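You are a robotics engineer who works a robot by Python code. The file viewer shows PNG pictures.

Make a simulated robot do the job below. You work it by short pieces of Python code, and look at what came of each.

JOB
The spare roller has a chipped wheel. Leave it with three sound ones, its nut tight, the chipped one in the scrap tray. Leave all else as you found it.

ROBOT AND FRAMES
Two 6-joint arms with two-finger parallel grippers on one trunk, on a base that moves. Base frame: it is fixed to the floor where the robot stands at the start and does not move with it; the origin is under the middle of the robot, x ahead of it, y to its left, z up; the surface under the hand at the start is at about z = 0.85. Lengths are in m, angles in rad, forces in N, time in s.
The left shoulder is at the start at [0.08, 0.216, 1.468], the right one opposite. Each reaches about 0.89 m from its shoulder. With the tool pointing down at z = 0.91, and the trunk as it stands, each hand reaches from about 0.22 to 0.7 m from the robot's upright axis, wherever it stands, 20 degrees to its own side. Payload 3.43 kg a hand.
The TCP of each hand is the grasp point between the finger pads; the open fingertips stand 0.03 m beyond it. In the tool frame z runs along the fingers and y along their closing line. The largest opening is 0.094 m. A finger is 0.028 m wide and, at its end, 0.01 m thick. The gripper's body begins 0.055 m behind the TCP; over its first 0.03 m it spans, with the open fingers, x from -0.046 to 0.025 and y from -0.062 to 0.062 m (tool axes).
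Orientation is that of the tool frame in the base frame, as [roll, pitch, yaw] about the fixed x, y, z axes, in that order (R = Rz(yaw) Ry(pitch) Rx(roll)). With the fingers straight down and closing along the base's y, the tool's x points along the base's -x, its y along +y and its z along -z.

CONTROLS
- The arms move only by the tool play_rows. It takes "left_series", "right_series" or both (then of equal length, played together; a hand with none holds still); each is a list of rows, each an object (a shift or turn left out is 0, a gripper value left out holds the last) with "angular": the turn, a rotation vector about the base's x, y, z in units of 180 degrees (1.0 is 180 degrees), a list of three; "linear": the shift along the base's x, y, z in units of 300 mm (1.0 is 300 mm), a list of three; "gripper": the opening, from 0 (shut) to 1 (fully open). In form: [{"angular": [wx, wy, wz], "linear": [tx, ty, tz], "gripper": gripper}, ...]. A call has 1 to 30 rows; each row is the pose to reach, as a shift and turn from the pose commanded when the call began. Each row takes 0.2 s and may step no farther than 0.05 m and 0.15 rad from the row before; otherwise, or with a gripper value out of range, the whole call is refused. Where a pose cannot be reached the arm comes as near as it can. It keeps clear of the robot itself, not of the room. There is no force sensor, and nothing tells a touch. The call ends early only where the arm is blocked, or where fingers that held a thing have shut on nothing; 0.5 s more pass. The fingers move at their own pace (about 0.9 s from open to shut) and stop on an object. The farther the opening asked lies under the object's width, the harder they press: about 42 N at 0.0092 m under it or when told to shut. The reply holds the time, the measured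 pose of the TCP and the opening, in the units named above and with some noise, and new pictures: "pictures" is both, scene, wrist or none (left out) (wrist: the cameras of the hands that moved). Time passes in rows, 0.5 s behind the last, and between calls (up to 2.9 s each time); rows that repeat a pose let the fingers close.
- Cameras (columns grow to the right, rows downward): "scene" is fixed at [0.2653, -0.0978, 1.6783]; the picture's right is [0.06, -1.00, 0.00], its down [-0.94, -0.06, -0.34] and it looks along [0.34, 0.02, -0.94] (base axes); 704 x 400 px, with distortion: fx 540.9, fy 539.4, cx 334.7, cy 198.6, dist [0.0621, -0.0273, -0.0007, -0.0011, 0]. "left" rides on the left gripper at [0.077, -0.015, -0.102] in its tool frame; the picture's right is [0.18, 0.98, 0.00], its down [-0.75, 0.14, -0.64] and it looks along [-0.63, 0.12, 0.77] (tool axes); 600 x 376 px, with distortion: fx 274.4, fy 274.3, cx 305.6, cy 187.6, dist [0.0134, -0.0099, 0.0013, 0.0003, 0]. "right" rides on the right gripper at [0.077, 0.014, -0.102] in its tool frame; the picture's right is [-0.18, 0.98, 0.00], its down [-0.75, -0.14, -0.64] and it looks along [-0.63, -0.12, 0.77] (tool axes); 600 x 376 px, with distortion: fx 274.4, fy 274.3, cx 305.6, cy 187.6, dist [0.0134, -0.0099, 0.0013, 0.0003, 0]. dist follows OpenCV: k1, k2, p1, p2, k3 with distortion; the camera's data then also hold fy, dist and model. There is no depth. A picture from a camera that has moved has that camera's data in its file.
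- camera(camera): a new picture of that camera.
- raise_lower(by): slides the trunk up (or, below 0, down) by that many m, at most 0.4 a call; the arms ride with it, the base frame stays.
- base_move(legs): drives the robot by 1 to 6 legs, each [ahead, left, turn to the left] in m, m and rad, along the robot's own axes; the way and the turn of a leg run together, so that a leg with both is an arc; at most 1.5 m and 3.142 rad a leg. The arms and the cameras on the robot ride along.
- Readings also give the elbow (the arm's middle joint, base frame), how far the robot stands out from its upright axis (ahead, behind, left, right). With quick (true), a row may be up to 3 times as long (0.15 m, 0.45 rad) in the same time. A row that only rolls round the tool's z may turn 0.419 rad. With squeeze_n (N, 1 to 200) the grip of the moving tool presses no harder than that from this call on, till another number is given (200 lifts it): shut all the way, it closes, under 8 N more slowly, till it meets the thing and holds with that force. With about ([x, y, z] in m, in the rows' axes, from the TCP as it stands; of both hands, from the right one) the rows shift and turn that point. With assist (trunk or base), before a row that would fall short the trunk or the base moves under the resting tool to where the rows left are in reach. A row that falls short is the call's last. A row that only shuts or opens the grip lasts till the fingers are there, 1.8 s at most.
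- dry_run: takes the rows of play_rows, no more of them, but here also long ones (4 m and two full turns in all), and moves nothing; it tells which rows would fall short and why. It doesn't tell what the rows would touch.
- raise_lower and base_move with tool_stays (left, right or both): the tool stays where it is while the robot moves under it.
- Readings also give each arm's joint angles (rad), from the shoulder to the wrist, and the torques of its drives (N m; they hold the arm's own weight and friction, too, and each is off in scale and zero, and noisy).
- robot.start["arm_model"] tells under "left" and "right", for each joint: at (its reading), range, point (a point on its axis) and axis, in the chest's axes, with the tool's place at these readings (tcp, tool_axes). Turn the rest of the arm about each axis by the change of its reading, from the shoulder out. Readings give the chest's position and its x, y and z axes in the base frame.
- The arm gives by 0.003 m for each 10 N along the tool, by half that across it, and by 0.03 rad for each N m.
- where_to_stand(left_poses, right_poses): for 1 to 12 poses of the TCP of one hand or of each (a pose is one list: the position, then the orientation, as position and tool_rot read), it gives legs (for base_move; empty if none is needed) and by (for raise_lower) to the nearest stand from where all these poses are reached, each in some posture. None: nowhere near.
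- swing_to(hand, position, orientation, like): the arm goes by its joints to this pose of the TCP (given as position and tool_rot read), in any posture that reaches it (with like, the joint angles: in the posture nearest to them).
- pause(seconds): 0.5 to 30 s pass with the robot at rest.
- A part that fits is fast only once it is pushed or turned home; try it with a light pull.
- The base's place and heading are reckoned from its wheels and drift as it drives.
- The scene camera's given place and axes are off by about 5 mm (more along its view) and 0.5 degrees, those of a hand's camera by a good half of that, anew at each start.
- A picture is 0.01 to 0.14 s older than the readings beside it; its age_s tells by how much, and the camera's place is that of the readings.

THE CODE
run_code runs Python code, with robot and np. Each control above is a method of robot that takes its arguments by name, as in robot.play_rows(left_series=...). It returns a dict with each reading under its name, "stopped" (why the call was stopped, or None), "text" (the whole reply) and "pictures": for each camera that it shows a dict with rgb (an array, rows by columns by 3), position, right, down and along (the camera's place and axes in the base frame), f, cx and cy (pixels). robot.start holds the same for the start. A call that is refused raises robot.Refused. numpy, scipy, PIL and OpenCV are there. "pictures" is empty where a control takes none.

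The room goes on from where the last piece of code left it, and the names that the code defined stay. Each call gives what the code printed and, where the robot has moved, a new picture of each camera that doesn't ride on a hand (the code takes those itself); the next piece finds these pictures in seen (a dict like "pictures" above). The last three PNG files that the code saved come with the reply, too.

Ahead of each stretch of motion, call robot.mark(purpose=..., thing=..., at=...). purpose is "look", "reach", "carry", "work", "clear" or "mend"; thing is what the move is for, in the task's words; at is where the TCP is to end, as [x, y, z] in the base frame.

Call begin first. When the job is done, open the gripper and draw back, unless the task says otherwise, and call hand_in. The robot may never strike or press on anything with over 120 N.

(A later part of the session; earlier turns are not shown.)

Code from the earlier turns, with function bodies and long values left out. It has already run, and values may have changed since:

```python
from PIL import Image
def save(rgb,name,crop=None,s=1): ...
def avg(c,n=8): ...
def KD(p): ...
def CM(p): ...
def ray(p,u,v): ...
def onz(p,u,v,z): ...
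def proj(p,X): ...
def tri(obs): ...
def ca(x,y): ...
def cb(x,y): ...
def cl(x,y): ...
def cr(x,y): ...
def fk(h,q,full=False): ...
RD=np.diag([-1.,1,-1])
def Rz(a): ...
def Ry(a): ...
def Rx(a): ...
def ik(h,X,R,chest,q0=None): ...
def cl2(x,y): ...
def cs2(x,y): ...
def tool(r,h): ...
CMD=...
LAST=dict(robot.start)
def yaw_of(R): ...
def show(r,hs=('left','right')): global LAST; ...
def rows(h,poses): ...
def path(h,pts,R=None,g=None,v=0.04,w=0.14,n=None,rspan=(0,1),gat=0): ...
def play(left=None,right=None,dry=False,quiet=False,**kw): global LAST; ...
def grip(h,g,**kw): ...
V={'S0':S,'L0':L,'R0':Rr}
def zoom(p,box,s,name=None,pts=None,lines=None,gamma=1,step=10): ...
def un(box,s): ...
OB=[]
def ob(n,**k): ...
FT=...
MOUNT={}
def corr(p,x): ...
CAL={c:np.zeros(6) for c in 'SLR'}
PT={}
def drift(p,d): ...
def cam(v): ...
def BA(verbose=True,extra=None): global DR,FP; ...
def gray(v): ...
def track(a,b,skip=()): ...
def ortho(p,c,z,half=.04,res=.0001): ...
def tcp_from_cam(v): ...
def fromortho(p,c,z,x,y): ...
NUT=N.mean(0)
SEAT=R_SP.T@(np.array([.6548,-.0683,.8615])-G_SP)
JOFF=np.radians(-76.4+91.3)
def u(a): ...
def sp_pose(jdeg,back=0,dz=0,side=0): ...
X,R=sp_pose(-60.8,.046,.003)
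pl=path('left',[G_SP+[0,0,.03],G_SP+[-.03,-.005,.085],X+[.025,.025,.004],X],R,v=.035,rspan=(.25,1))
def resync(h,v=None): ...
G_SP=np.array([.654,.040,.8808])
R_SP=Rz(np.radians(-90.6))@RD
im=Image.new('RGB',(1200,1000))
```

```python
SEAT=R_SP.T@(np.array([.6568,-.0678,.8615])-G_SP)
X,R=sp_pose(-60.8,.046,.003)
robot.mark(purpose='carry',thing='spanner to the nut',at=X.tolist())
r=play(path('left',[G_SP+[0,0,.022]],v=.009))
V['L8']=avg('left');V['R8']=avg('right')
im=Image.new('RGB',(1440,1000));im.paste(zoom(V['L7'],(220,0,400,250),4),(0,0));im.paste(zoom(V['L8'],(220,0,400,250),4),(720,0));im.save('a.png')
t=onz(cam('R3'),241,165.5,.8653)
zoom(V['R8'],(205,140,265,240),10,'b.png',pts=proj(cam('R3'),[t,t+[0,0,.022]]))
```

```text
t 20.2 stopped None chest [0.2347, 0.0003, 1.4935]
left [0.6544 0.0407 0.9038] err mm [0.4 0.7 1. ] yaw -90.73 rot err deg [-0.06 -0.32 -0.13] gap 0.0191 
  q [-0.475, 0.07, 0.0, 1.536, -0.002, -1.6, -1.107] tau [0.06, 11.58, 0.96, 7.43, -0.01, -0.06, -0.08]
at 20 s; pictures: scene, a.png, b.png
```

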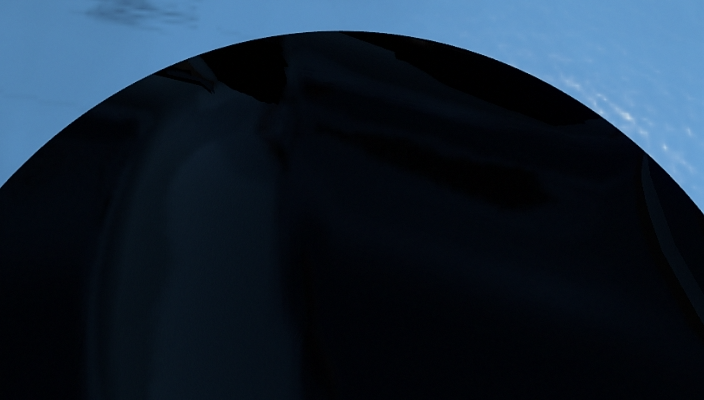

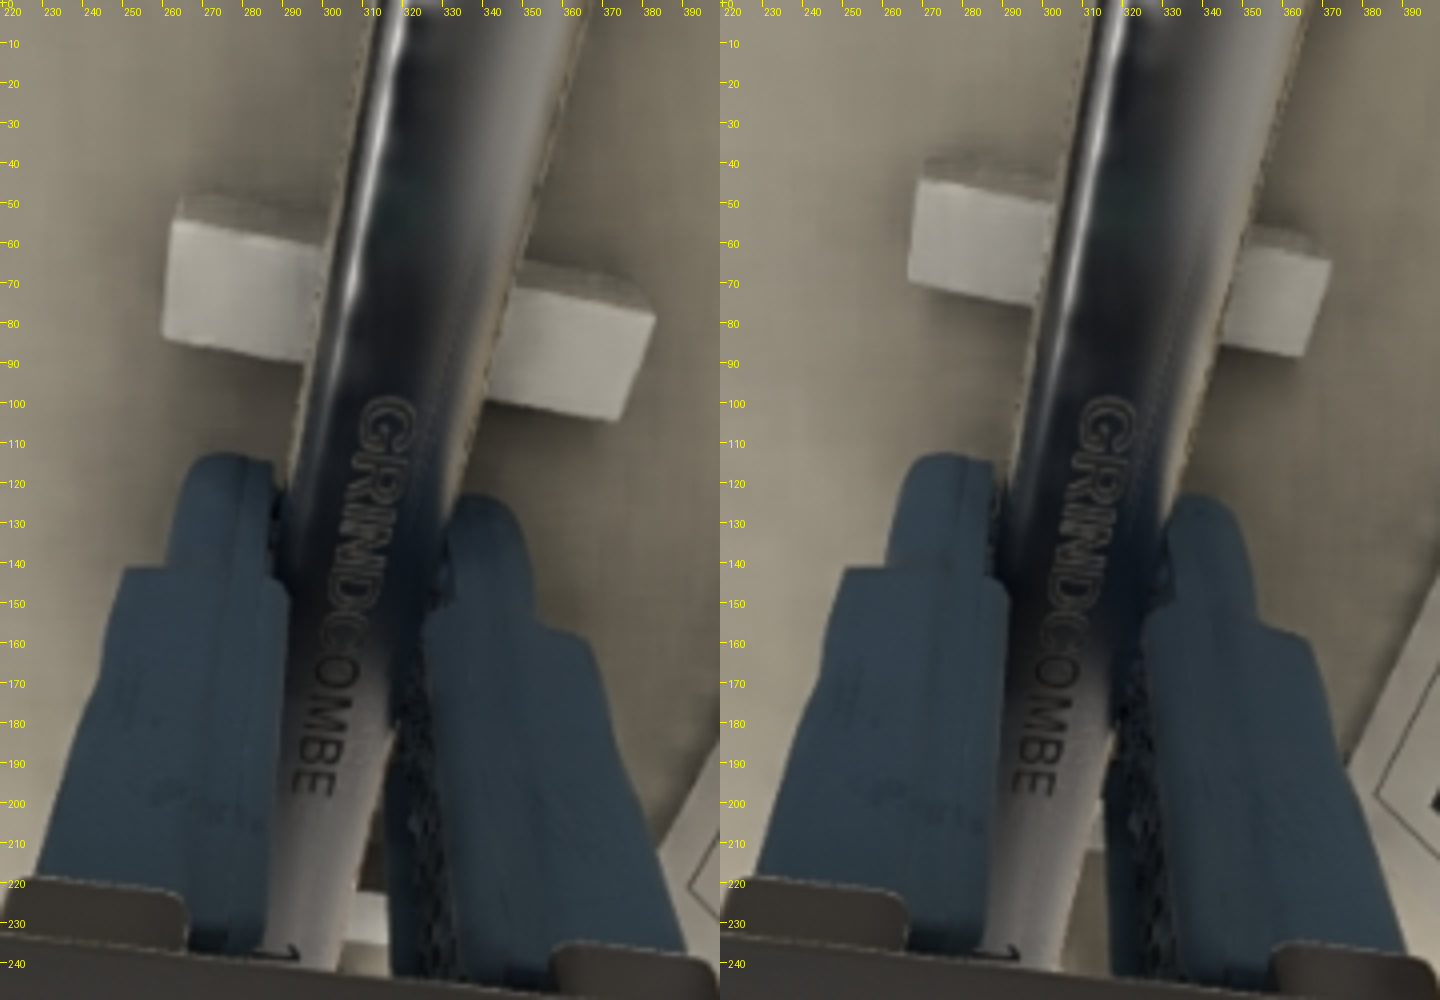

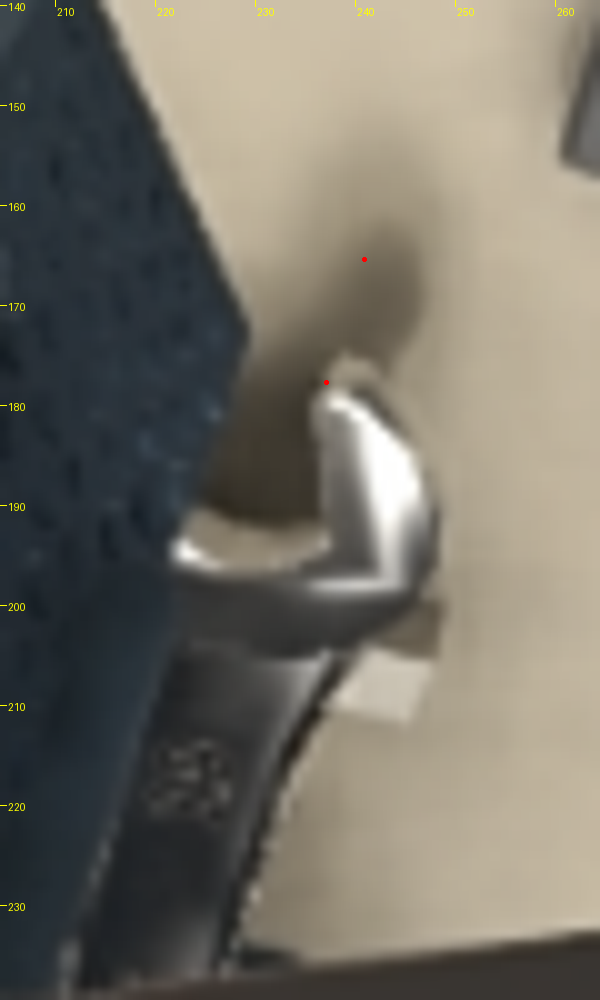

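```python
X,R=sp_pose(-60.8,.033,.002);print(X)
pl=path('left',[G_SP+[-.02,-.003,.07],X+[.035,.025,.005],X+[0.0,.01,.003],X],R,v=.028)
play(pl,dry=True)
robot.mark(purpose='carry',thing='spanner to the nut',at=X.tolist())
r=play(pl)
V['L9']=avg('left');V['R9']=avg('right')
def same(v,w): return dict(cam(w),rgb=V[v]['rgb'])
zoom(V['R9'],(295,165,385,240),12,'a.png');zoom(V['L9'],(220,0,400,250),4,'b.png');ortho(same('R9','R3'),NUT,.9635).save('c.png')
```

```text
[ 0.5256 -0.025   0.9788]
12 rows every row is in reach
t 23.2 stopped None chest [0.2342, 0.0007, 1.4935]
left [ 0.5274 -0.0245  0.9793] err mm [1.8 0.5 0.5] yaw -75.49 rot err deg [-0.06 -0.23  0.21] gap 0.0191 
  q [-0.85, -0.089, 0.0, 1.95, -0.002, -1.859, -0.469] tau [-0.58, 8.41, 1.04, 7.2, -0.06, -0.12, -0.01]
at 23 s; pictures: scene, a.png, b.png, c.png
```

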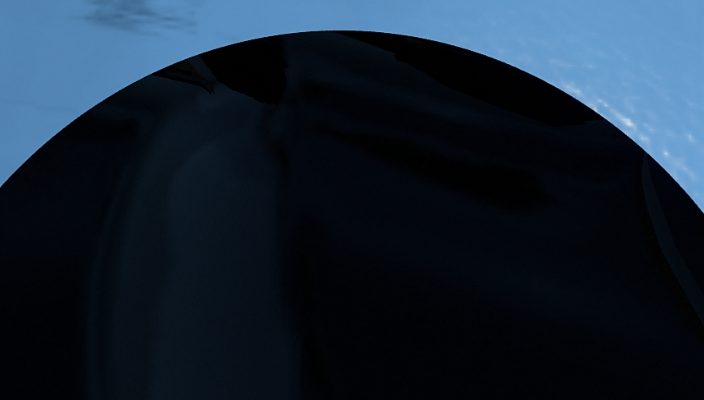

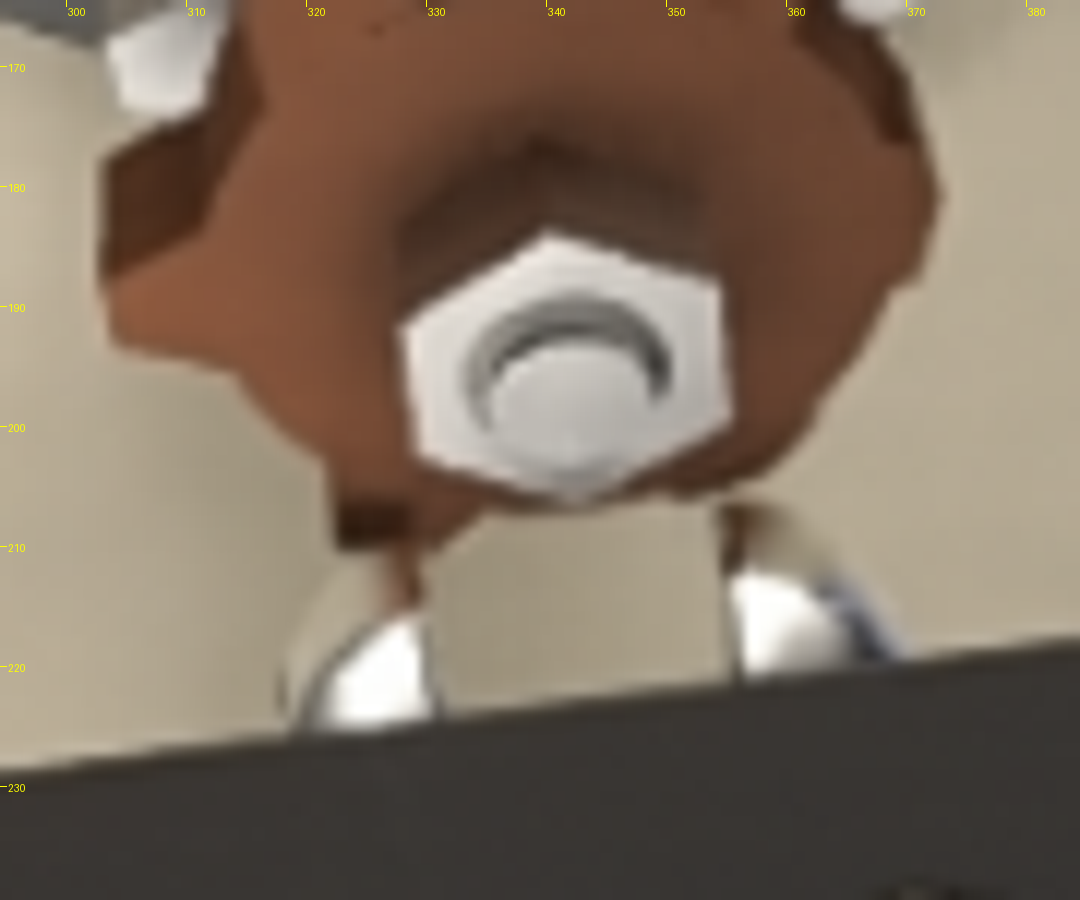

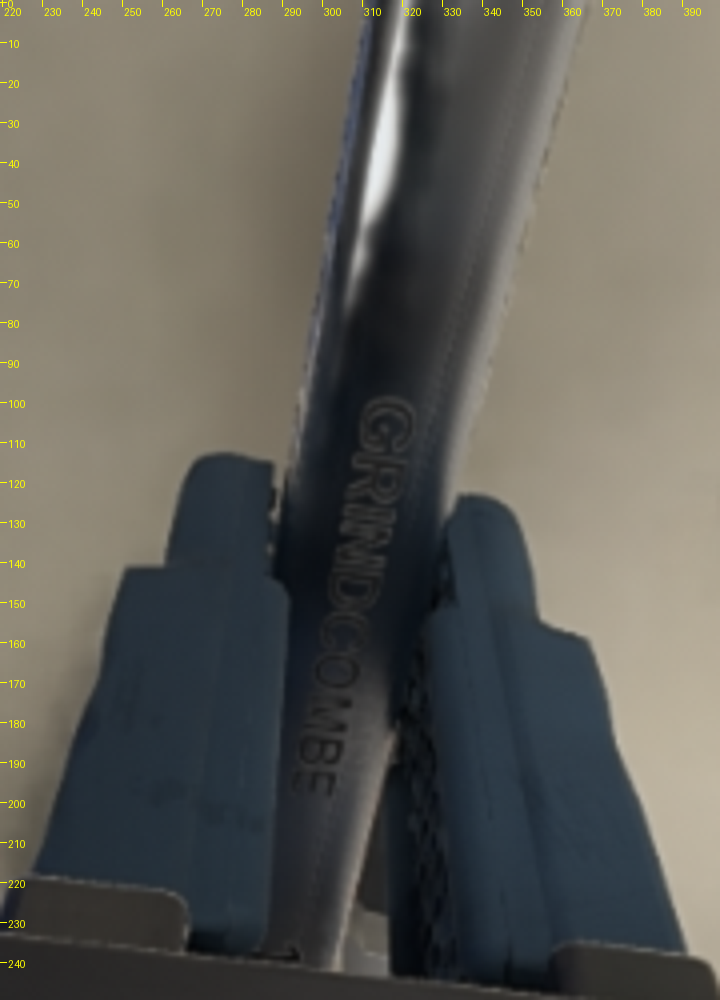

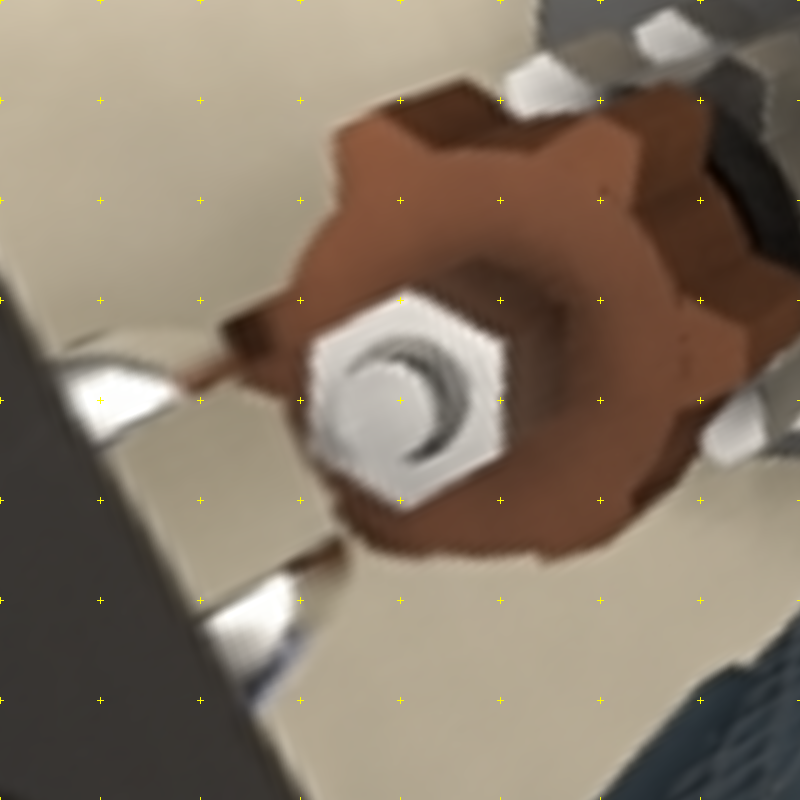

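```python
SIDE=-.0009
X,R=sp_pose(-60.8,.0,-.0003,SIDE)
robot.mark(purpose='work',thing='nut (set the spanner on it)',at=X.tolist())
r=play(path('left',[sp_pose(-60.8,.025,0,SIDE)[0],X],R,v=.007))
V['L10']=avg('left');V['R10']=avg('right')
zoom(V['R10'],(295,155,385,240),12,'a.png');zoom(V['L10'],(220,0,400,250),4,'b.png');ortho(same('R10','R3'),NUT,.962).save('c.png')
```

```text
t 24.9 stopped None chest [0.2343, 0.0001, 1.4935]
left [ 0.5418 -0.0537  0.9757] err mm [ 0.9  0.6 -0.8] yaw -75.84 rot err deg [-0.1  -0.06 -0.14] gap 0.0191 
  q [-0.869, -0.005, 0.0, 1.848, -0.002, -1.841, -0.454] tau [0.14, 11.86, 0.96, 7.37, -0.09, 0.7, 0.1]
at 25 s; pictures: scene, a.png, b.png, c.png
```

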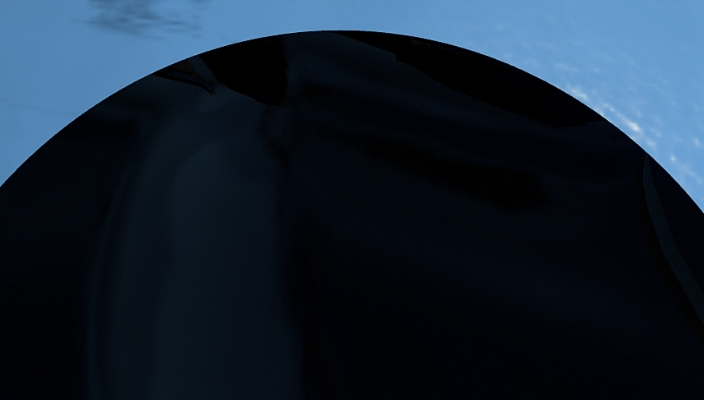

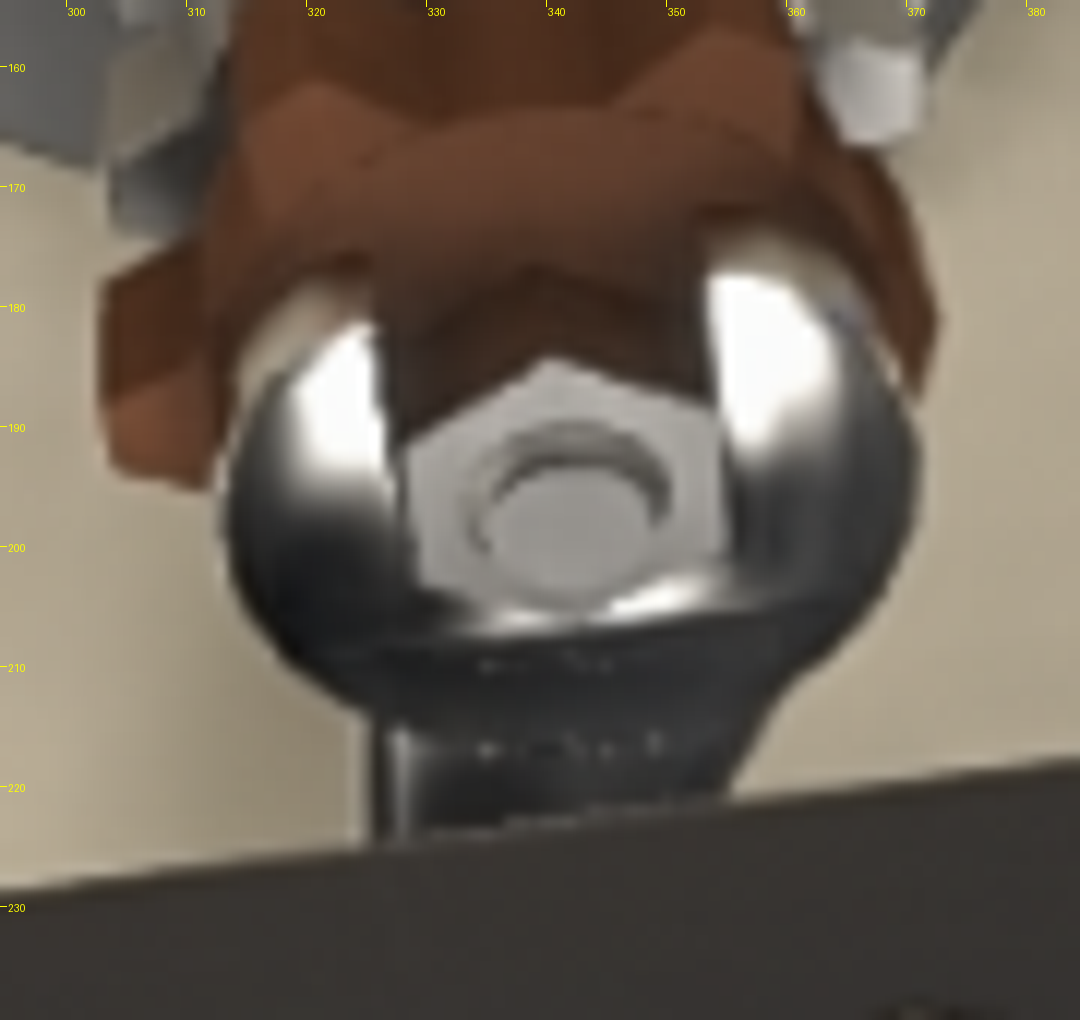

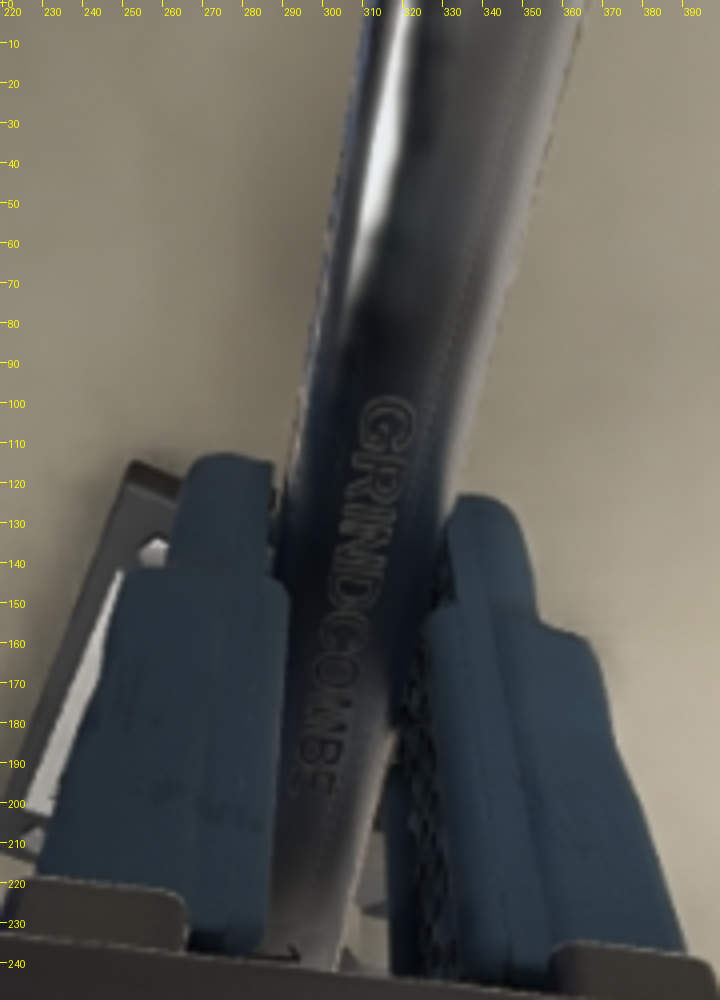

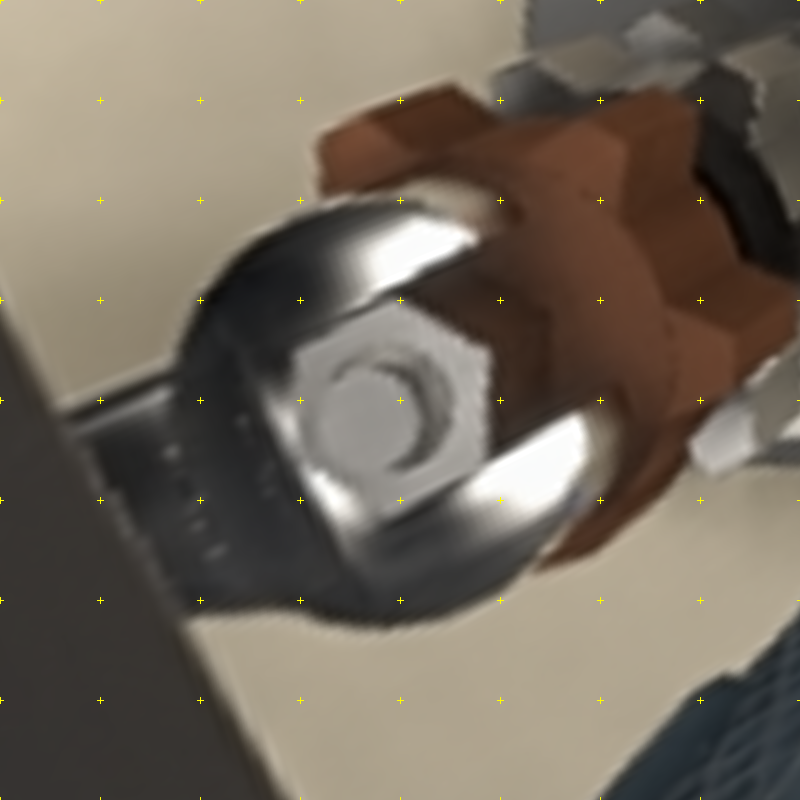

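```python
T0={'left':np.array([-.15,0,0,0,-.04,-.05,-.05]),'right':np.array([.3,0,0,0,-.05,-.1,0])}
def nut_torque(r,h='left'):
    q=r[h+'_joint angles'];X,R,ax,pt=fk(h,q,True);ch=np.array(r['chest position']);c=np.array([NUT[0],NUT[1],.957])-ch
    idx=[0,4,5,6];Jm=np.array([np.r_[np.cross(ax[i],c-pt[i])[:2],ax[i][2]] for i in idx]);w=np.array([.3,.1,.1,.05])
    W=np.linalg.lstsq(Jm/w[:,None],(np.array(r[h+'_joint torques'])-T0[h])[idx]/w,rcond=None)[0]
    return W
JA=-60.8
def sp_turn(to,step=2.5,back=0.,dz=-.0003,**kw):
    global JA
    n=max(1,int(np.ceil(abs(to-JA)/step)))
    r=play([(*sp_pose(a,back,dz,SIDE),None) for a in np.linspace(JA,to,n+1)[1:]],**kw)
    if r: JA=to;print('Fx,Fy,torque at nut',nut_torque(r))
    return r
print(nut_torque(LAST))
sp_turn(-20,dry=True)
robot.mark(purpose='work',thing='nut (loosen with the spanner)',at=sp_pose(-30)[0].tolist())
r=sp_turn(-50)
V['L11']=avg('left',3);V['R11']=avg('right',3)
zoom(V['L11'],(220,0,400,250),4,'b.png');ortho(same('R11','R3'),NUT,.962).save('c.png')
```

```text
[ 2.2591 -2.4782 -0.0094]
17 rows left hand would fall short: row 15, 16, 17 (row 15: the arm would meet the robot's body; short by 0.004 m and 0.035 rad; no clear posture reaches the last pose from here; it does with the base -0.1 m ahead and 0.0 to the left; it does with the tool turned by [-0.209, 0.157, 0.0] rad about the base axes; with assist the robot looks for a place from which the rows are in reach)
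t 26.3 stopped None chest [0.2353, 0.0021, 1.4939]
left [ 0.5249 -0.0591  0.9746] err mm [ 2.7  2.9 -1.9] yaw -65.87 rot err deg [ 0.16 -0.34 -0.97] gap 0.0192 
  q [-0.925, -0.017, 0.0, 1.861, -0.007, -1.843, -0.227] tau [-1.81, 11.61, 0.47, 7.92, 1.19, 0.22, 0.39]
Fx,Fy,torque at nut [-4.2116 -4.7135  1.0793]
at 26 s; pictures: scene, b.png, c.png
```

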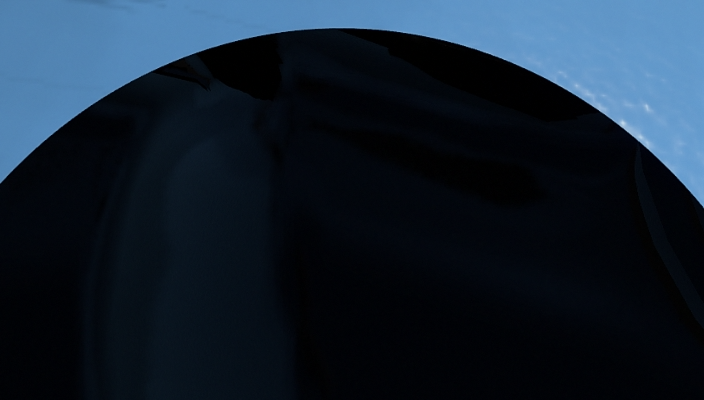

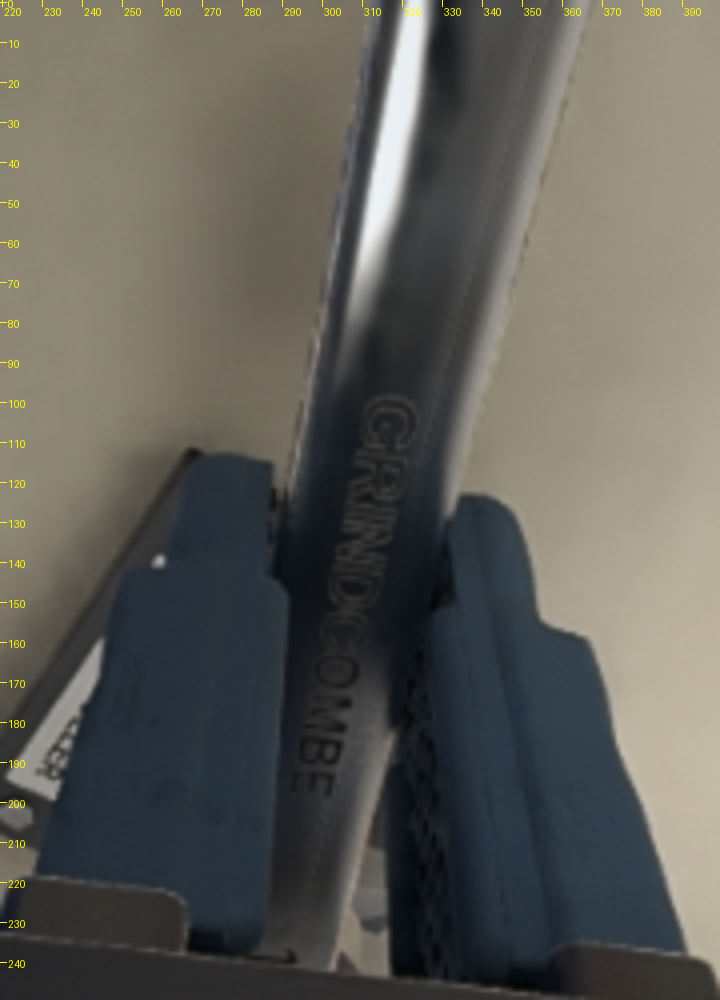

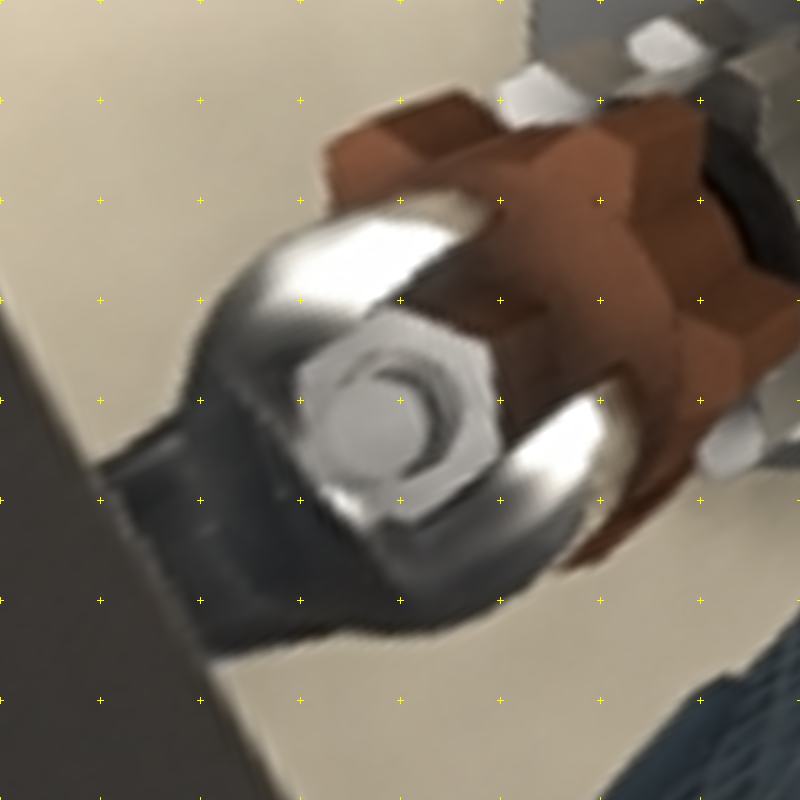

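```python
r=sp_turn(-40)
V['R12']=avg('right',3)
r=sp_turn(-30)
V['L13']=avg('left',3);V['R13']=avg('right',3)
ortho(same('R12','R3'),NUT,.962).save('a.png');ortho(same('R13','R3'),NUT,.962).save('c.png')
```

```text
t 27.4 stopped None chest [0.2345, 0.0009, 1.4943]
left [ 0.5077 -0.07    0.9747] err mm [ 1.3  2.1 -1.8] yaw -55.32 rot err deg [ 0.39 -0.26 -0.43] gap 0.0192 
  q [-0.983, -0.021, 0.0, 1.864, -0.007, -1.845, 0.016] tau [-1.31, 12.36, 1.1, 8.3, 0.57, 0.77, 0.12]
Fx,Fy,torque at nut [-0.6316 -4.8305  0.5377]
t 28.5 stopped None chest [0.2343, 0.0005, 1.4926]
left [ 0.4915 -0.0837  0.9749] err mm [-1.1  1.1 -1.6] yaw -44.9 rot err deg [0.35 0.22 0.  ] gap 0.0189 
  q [-1.031, -0.009, 0.0, 1.852, 0.0, -1.852, 0.248] tau [-0.44, 12.59, 0.85, 8.62, -0.23, 1.04, 0.02]
Fx,Fy,torque at nut [ 2.8541 -3.992   0.1642]
at 28 s; pictures: scene, a.png, c.png
```

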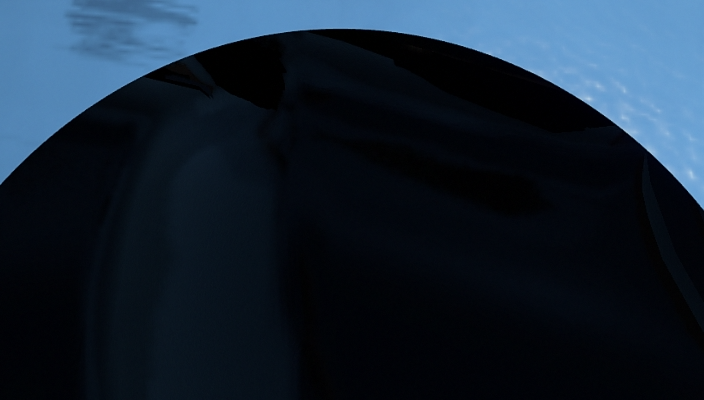

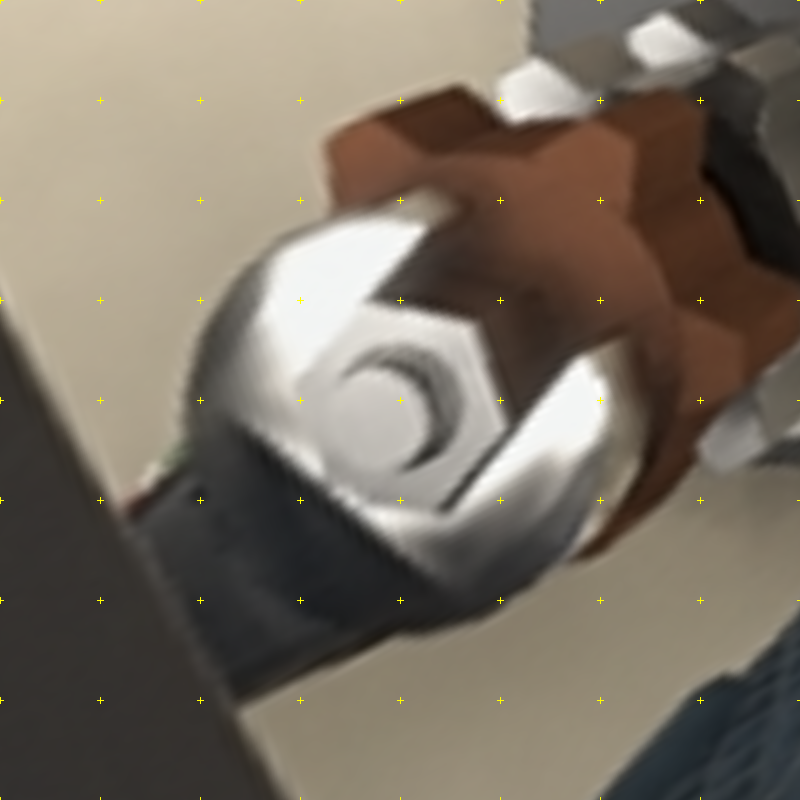

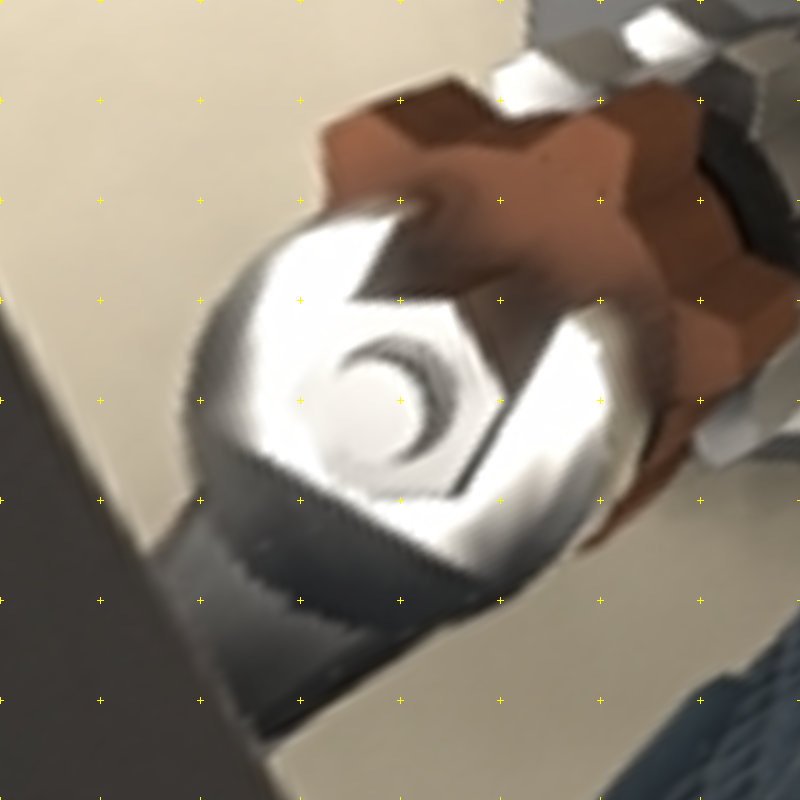

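```python
CMD['right'][0]=CMD['right'][0]+[.0007,.0005,.0006]
WAIT=np.array([.525,.085,.99]);RW=sp_pose(-50)[1]
pl=[(*sp_pose(-31.2,b,dz,SIDE),None) for b,dz in ((.002,0),(.005,.001),(.008,.006),(.010,.014))]
sv=CMD['left'];CMD['left']=[pl[-1][0],pl[-1][1]]
pl+=path('left',[pl[-1][0]+[0,.012,.01],WAIT],RW,v=.03);CMD['left']=sv
pr=path('right',[[.598,-.183,1.012]],Rz(np.radians(10))@RD,g=.6,w=.148)
play(pl,pr,dry=True);print(len(pl),len(pr))
```

```text
16 rows every row is in reach
13 16
at 28 s; pictures: scene
```

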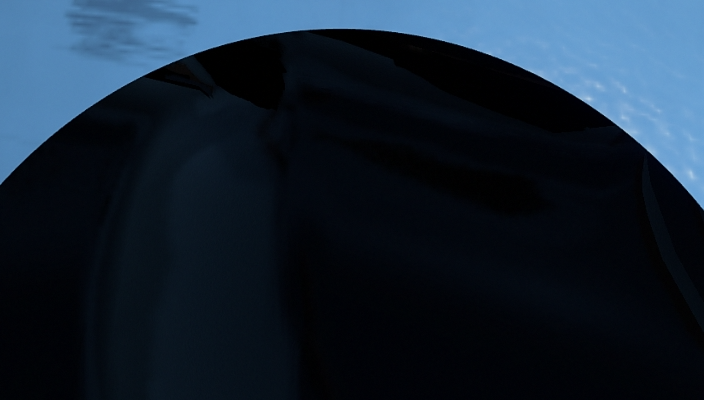

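```python
def chain(h,first,*a,**k):
    sv=CMD[h];CMD[h]=[np.array(first[-1][0],float),first[-1][1]]
    try: return list(first)+path(h,*a,**k)
    finally: CMD[h]=sv
pl=[(*sp_pose(-31.2,b,dz,SIDE),None) for b,dz in ((.002,0),(.005,.001),(.008,.006),(.010,.013))]
pl=chain('left',pl,[WAIT],RW,v=.03)
pr=path('right',[[.602,-.187,1.013]],Rz(np.radians(10))@RD,g=.4,w=.148)
robot.mark(purpose='clear',thing='spanner off the nut',at=WAIT.tolist())
r=play(pl,pr)
V['L14']=avg('left',4);V['R14']=avg('right',4)
def RY(d): return Rz(np.radians(d))@RD
pr=path('right',[[NUT[0],NUT[1],1.002]],RY(-151),w=.148)
play(right=pr,dry=True)
save(V['L14']['rgb'],'a.png',s=2);save(V['R14']['rgb'],'b.png',s=2);ortho(cam('R14'),NUT,.9624).save('c.png')
```

```text
t 32.0 stopped None chest [0.2345, 0.0008, 1.4928]
left [0.5261 0.0856 0.9902] err mm [1.1 0.6 0.2] yaw -64.95 rot err deg [ 0.06 -0.13 -0.05] gap 0.0189 
  q [-0.555, -0.286, 0.0, 2.164, -0.002, -1.876, -0.578] tau [0.06, 5.03, 1.03, 6.87, 0.0, -0.02, -0.08]
right [ 0.6015 -0.186   1.0119] err mm [-0.5  1.  -1.1] yaw 9.83 rot err deg [ 0.13  0.14 -0.17] gap 0.0379 
  q [-0.101, -0.152, 0.0, 2.117, 0.002, -1.965, -0.072] tau [0.37, 6.25, -1.06, 6.61, -0.03, -0.13, -0.04]
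23 rows every row is in reach
at 32 s; pictures: scene, a.png, b.png, c.png
```

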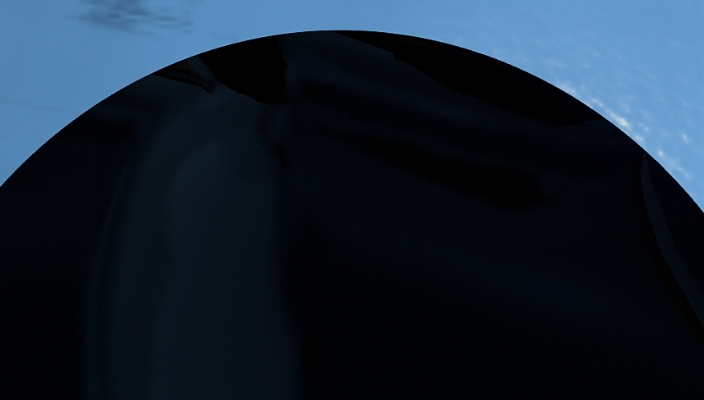

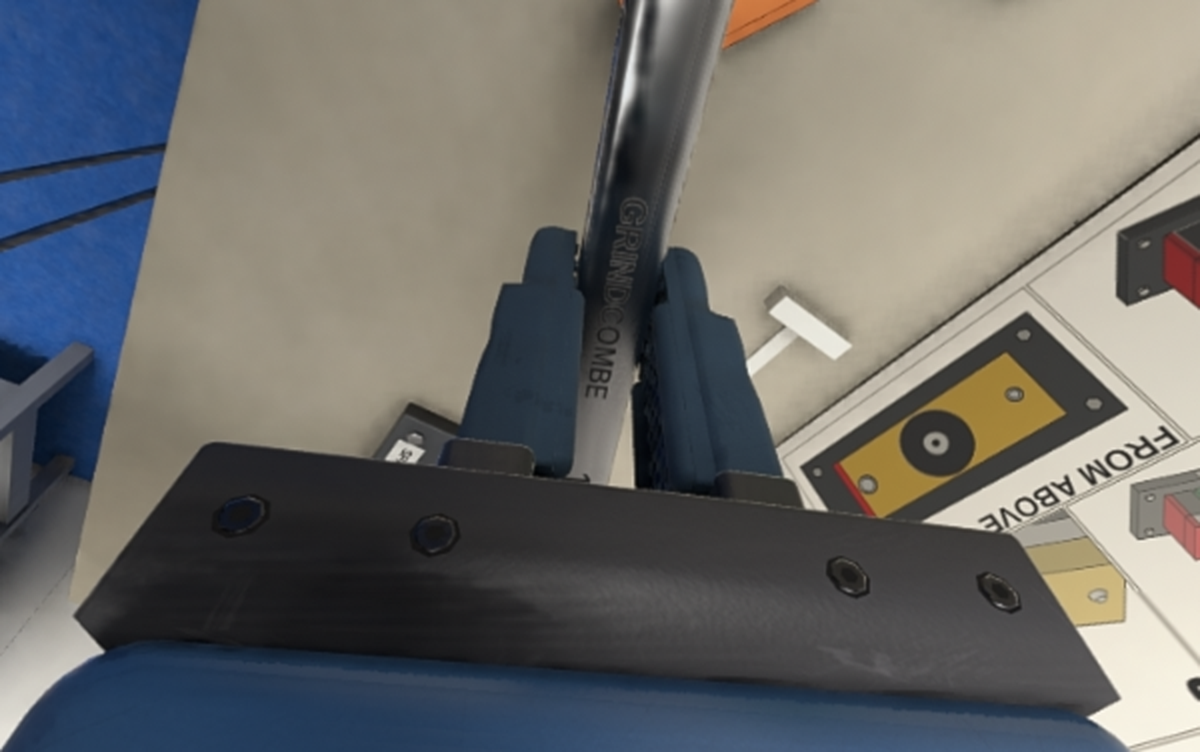

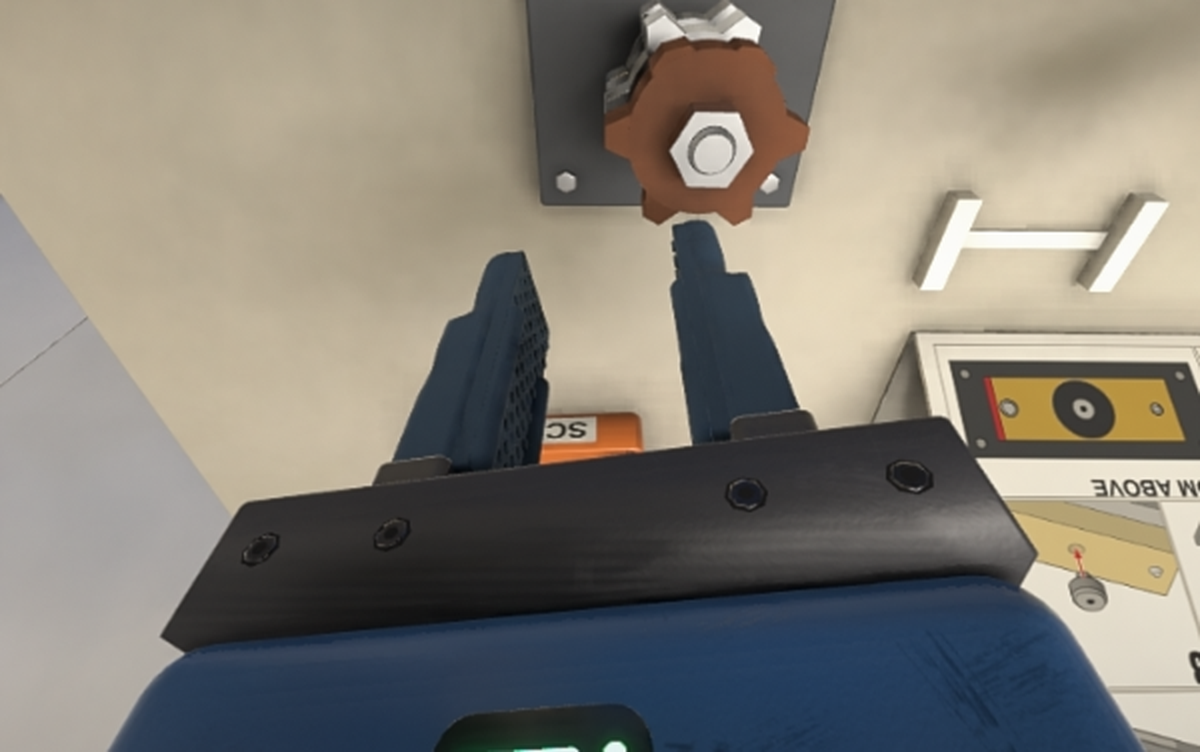

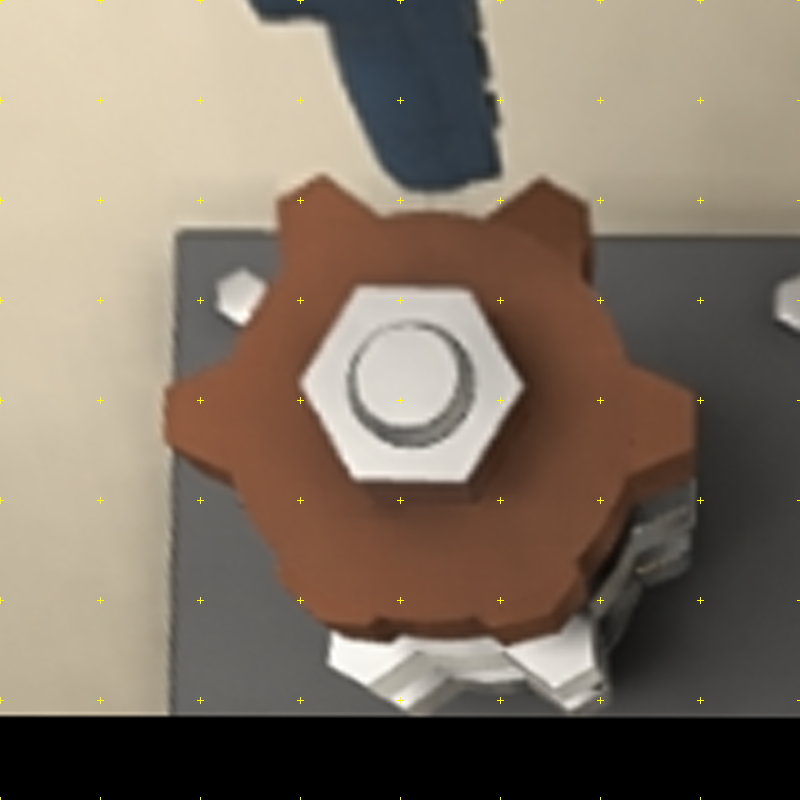

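```python
p=cam('R14')
for n,xy in dict(stud=(407,376),toothL=(166,409),toothR=(695,412),tooth30=(301,189),tooth330=(565,192),plateFL=(177,231),boltFL=(241,295)).items(): ob(n,R14=fromortho(p,NUT,.9624,*xy))
H=lambda x,y:(x/2-.5,y/2-.5)
for n,xy in dict(boltFR=(566,183),plateFR=(541,205),dot1=(964,373),dot2=(981,443),dot3=(1009,409),dot4=(1083,409),dot5=(1157,409),dot6=(1180,376)).items(): ob(n,R14=H(*xy))
FT+=[('R14',H(523,251),(1,-.019)),('R14',H(549,330),(-1,-.019)),('R14',H(671,225),(1,.019))]
KEY=['stud','toothL','toothR','tooth30','tooth330','loose','plateFL','plateFR']
BA(KEY)
AX=PT['stud'][:2].copy()
robot.mark(purpose='reach',thing='nut',at=[*AX,.9835])
r=play(right=path('right',[[*AX,1.002]],RY(-150.8),w=.148))
print([l for l in r['text'].split('\n') if 'allow' in l])
V['R15']=avg('right',4);save(V['R15']['rgb'],'b.png',s=2);ortho(cam('R15'),AX,.9624).save('c.png')
```

```text
L0 rms 0.18 []
L1 rms 0.18 []
L2 rms 0.23 []
L3 rms 0.37 []
L5 rms 21.47 [('dot6', array([-61.6, -28.4]))]
R0 rms 0.34 []
R14 rms 0.22 []
R2 rms 0.22 []
R3 rms 0.23 []
S0 rms 0.19 []
ft R14 -1 -0.019 [0.7773 1.4186]
{'S': array([-0.0032, -0.0011,  0.003 ,  0.0077, -0.0076, -0.0008]), 'L': array([ 0.0006, -0.001 ,  0.0112,  0.0029,  0.0015, -0.0017]), 'R': array([ 0.0011,  0.0007,  0.0014, -0.0019,  0.005 , -0.0062])} [ 0.0134  0.0299  0.0023 -0.0005  0.0021]
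loose [ 0.8382 -0.0731  0.8602] [0.8 0.7 1.1]
plateFL [ 0.6329 -0.0996  0.8577] [0.4 0.5 0.8]
plateFR [ 0.6304 -0.218   0.8597] [0.5 0.5 1.3]
stud [ 0.573  -0.1579  0.9651] [0.4 0.4 0.8]
tooth30 [ 0.5975 -0.1443  0.9521] [0.4 0.5 0.9]
tooth330 [ 0.5972 -0.1725  0.952 ] [0.4 0.4 0.9]
toothL [ 0.5736 -0.1296  0.9523] [0.4 0.5 0.8]
toothR [ 0.5729 -0.1865  0.9537] [0.4 0.4 0.9]
t 37.0 stopped None chest [0.2345, 0.0007, 1.4928]
right [ 0.5729 -0.1561  1.0006] err mm [-0.1  1.8 -1.4] yaw -150.89 rot err deg [ 0.1   0.12 -0.09] gap 0.0379 
  q [-0.223, -0.227, 0.0, 2.15, 0.0, -1.923, 2.857] tau [0.07, 5.73, -1.01, 6.35, -0.04, -0.07, -0.09]
["right joints allow a turn about the tool's z of: [0.0, -5.76]"]
at 37 s; pictures: scene, b.png, c.png
```

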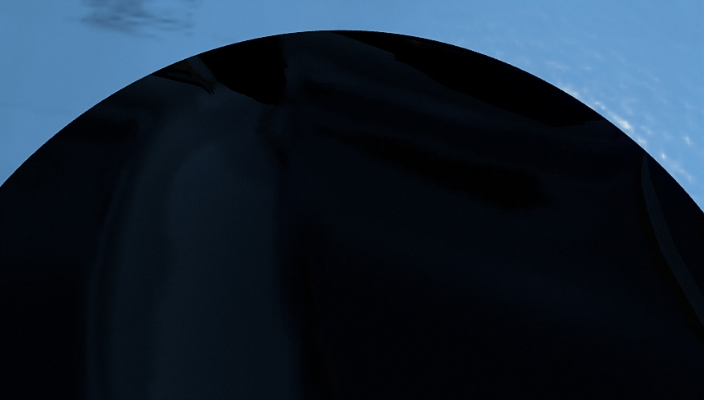

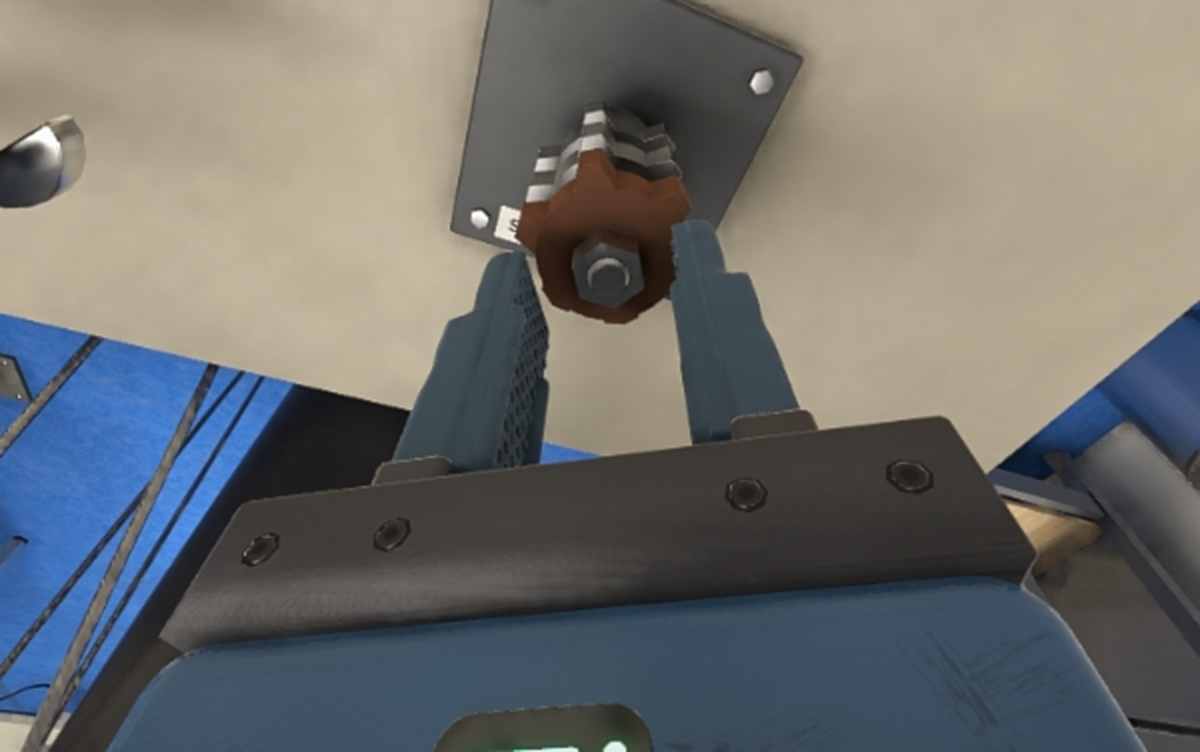

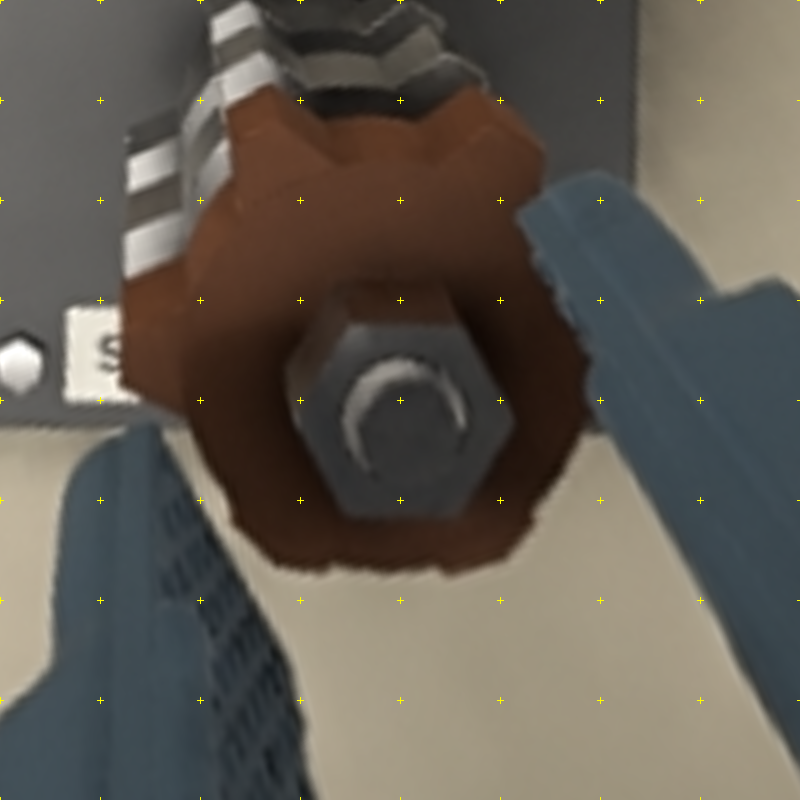

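```python
OB[:]=[o for o in OB if not(o[0]=='dot6' and o[1]=='L5')]
p=cam('R15')
for n,xy in dict(stud=(409,428),toothL=(123,358),boltNL=(20,366),tooth30=(251,130),tooth330=(521,137)).items(): ob(n,R15=fromortho(p,AX,.9624,*xy))
hex15=[fromortho(p,AX,.9624,*xy) for xy in [(348,323),(291,419),(343,517),(456,519),(515,420),(461,324)]]
for n,xy in dict(boltFR=(762,82),plateFR=(801,60),plateNL=(450,231)).items(): ob(n,R15=H(*xy))
BA(KEY)
def toolcam(v):
    return dict(corr(MOUNT[v[0]],CAL[v[0]]),rgb=V[v]['rgb'])
def posed(v,X,R):
    m=toolcam(v);return dict(m,position=X+R@m['position'],right=R@m['right'],down=R@m['down'],along=R@m['along'])
def ba_tcp(v):
    p=cam(v);m=toolcam(v);R=CM(p)@CM(m).T;return p['position']-R@m['position']
print('BA tcp',ba_tcp('R15'),tcp_from_cam('R15'),LAST['right_position'],CMD['right'][0])
hx=np.array([onz(cam('R15'),*uv,.9625) for uv in hex15]);print(hx.mean(0),np.linalg.norm(hx-hx.mean(0),axis=1))
```

```text
L0 rms 0.19 []
L1 rms 0.19 []
L2 rms 0.22 []
L3 rms 0.05 []
L5 rms 0.22 []
R0 rms 0.4 []
R14 rms 0.24 []
R15 rms 0.29 []
R2 rms 0.22 []
R3 rms 0.23 []
S0 rms 0.2 []
ft R0 -1 0.0469 [-1.2638 -0.4115]
ft R14 -1 -0.019 [0.7726 1.527 ]
{'S': array([-0.0024, -0.0009,  0.0029,  0.0079, -0.0086,  0.0001]), 'L': array([ 0.0007, -0.001 ,  0.0111,  0.0025,  0.0008, -0.0011]), 'R': array([ 0.0011,  0.0006,  0.0011, -0.0022,  0.0054, -0.0058])} [ 0.0134  0.0299  0.0022 -0.0004  0.0025]
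loose [ 0.838  -0.0731  0.8606] [0.8 0.7 1.1]
plateFL [ 0.6326 -0.0995  0.8579] [0.4 0.4 0.8]
plateFR [ 0.6305 -0.2176  0.8582] [0.4 0.4 1.1]
stud [ 0.5726 -0.1581  0.9656] [0.3 0.3 0.7]
tooth30 [ 0.5972 -0.144   0.9521] [0.3 0.3 0.8]
tooth330 [ 0.5967 -0.1725  0.9526] [0.3 0.3 0.8]
toothL [ 0.5732 -0.1298  0.9529] [0.3 0.3 0.7]
toothR [ 0.5726 -0.1864  0.9538] [0.4 0.3 0.9]
BA tcp [ 0.5742 -0.1567  1.0011] [ 0.5738 -0.1568  1.0015] [0.5729, -0.1561, 1.0006] [ 0.573  -0.1579  1.002 ]
[ 0.5717 -0.1581  0.9625] [0.0111 0.0111 0.0113 0.0112 0.0112 0.0113]
at 37 s; pictures: none, as the robot has not moved
```

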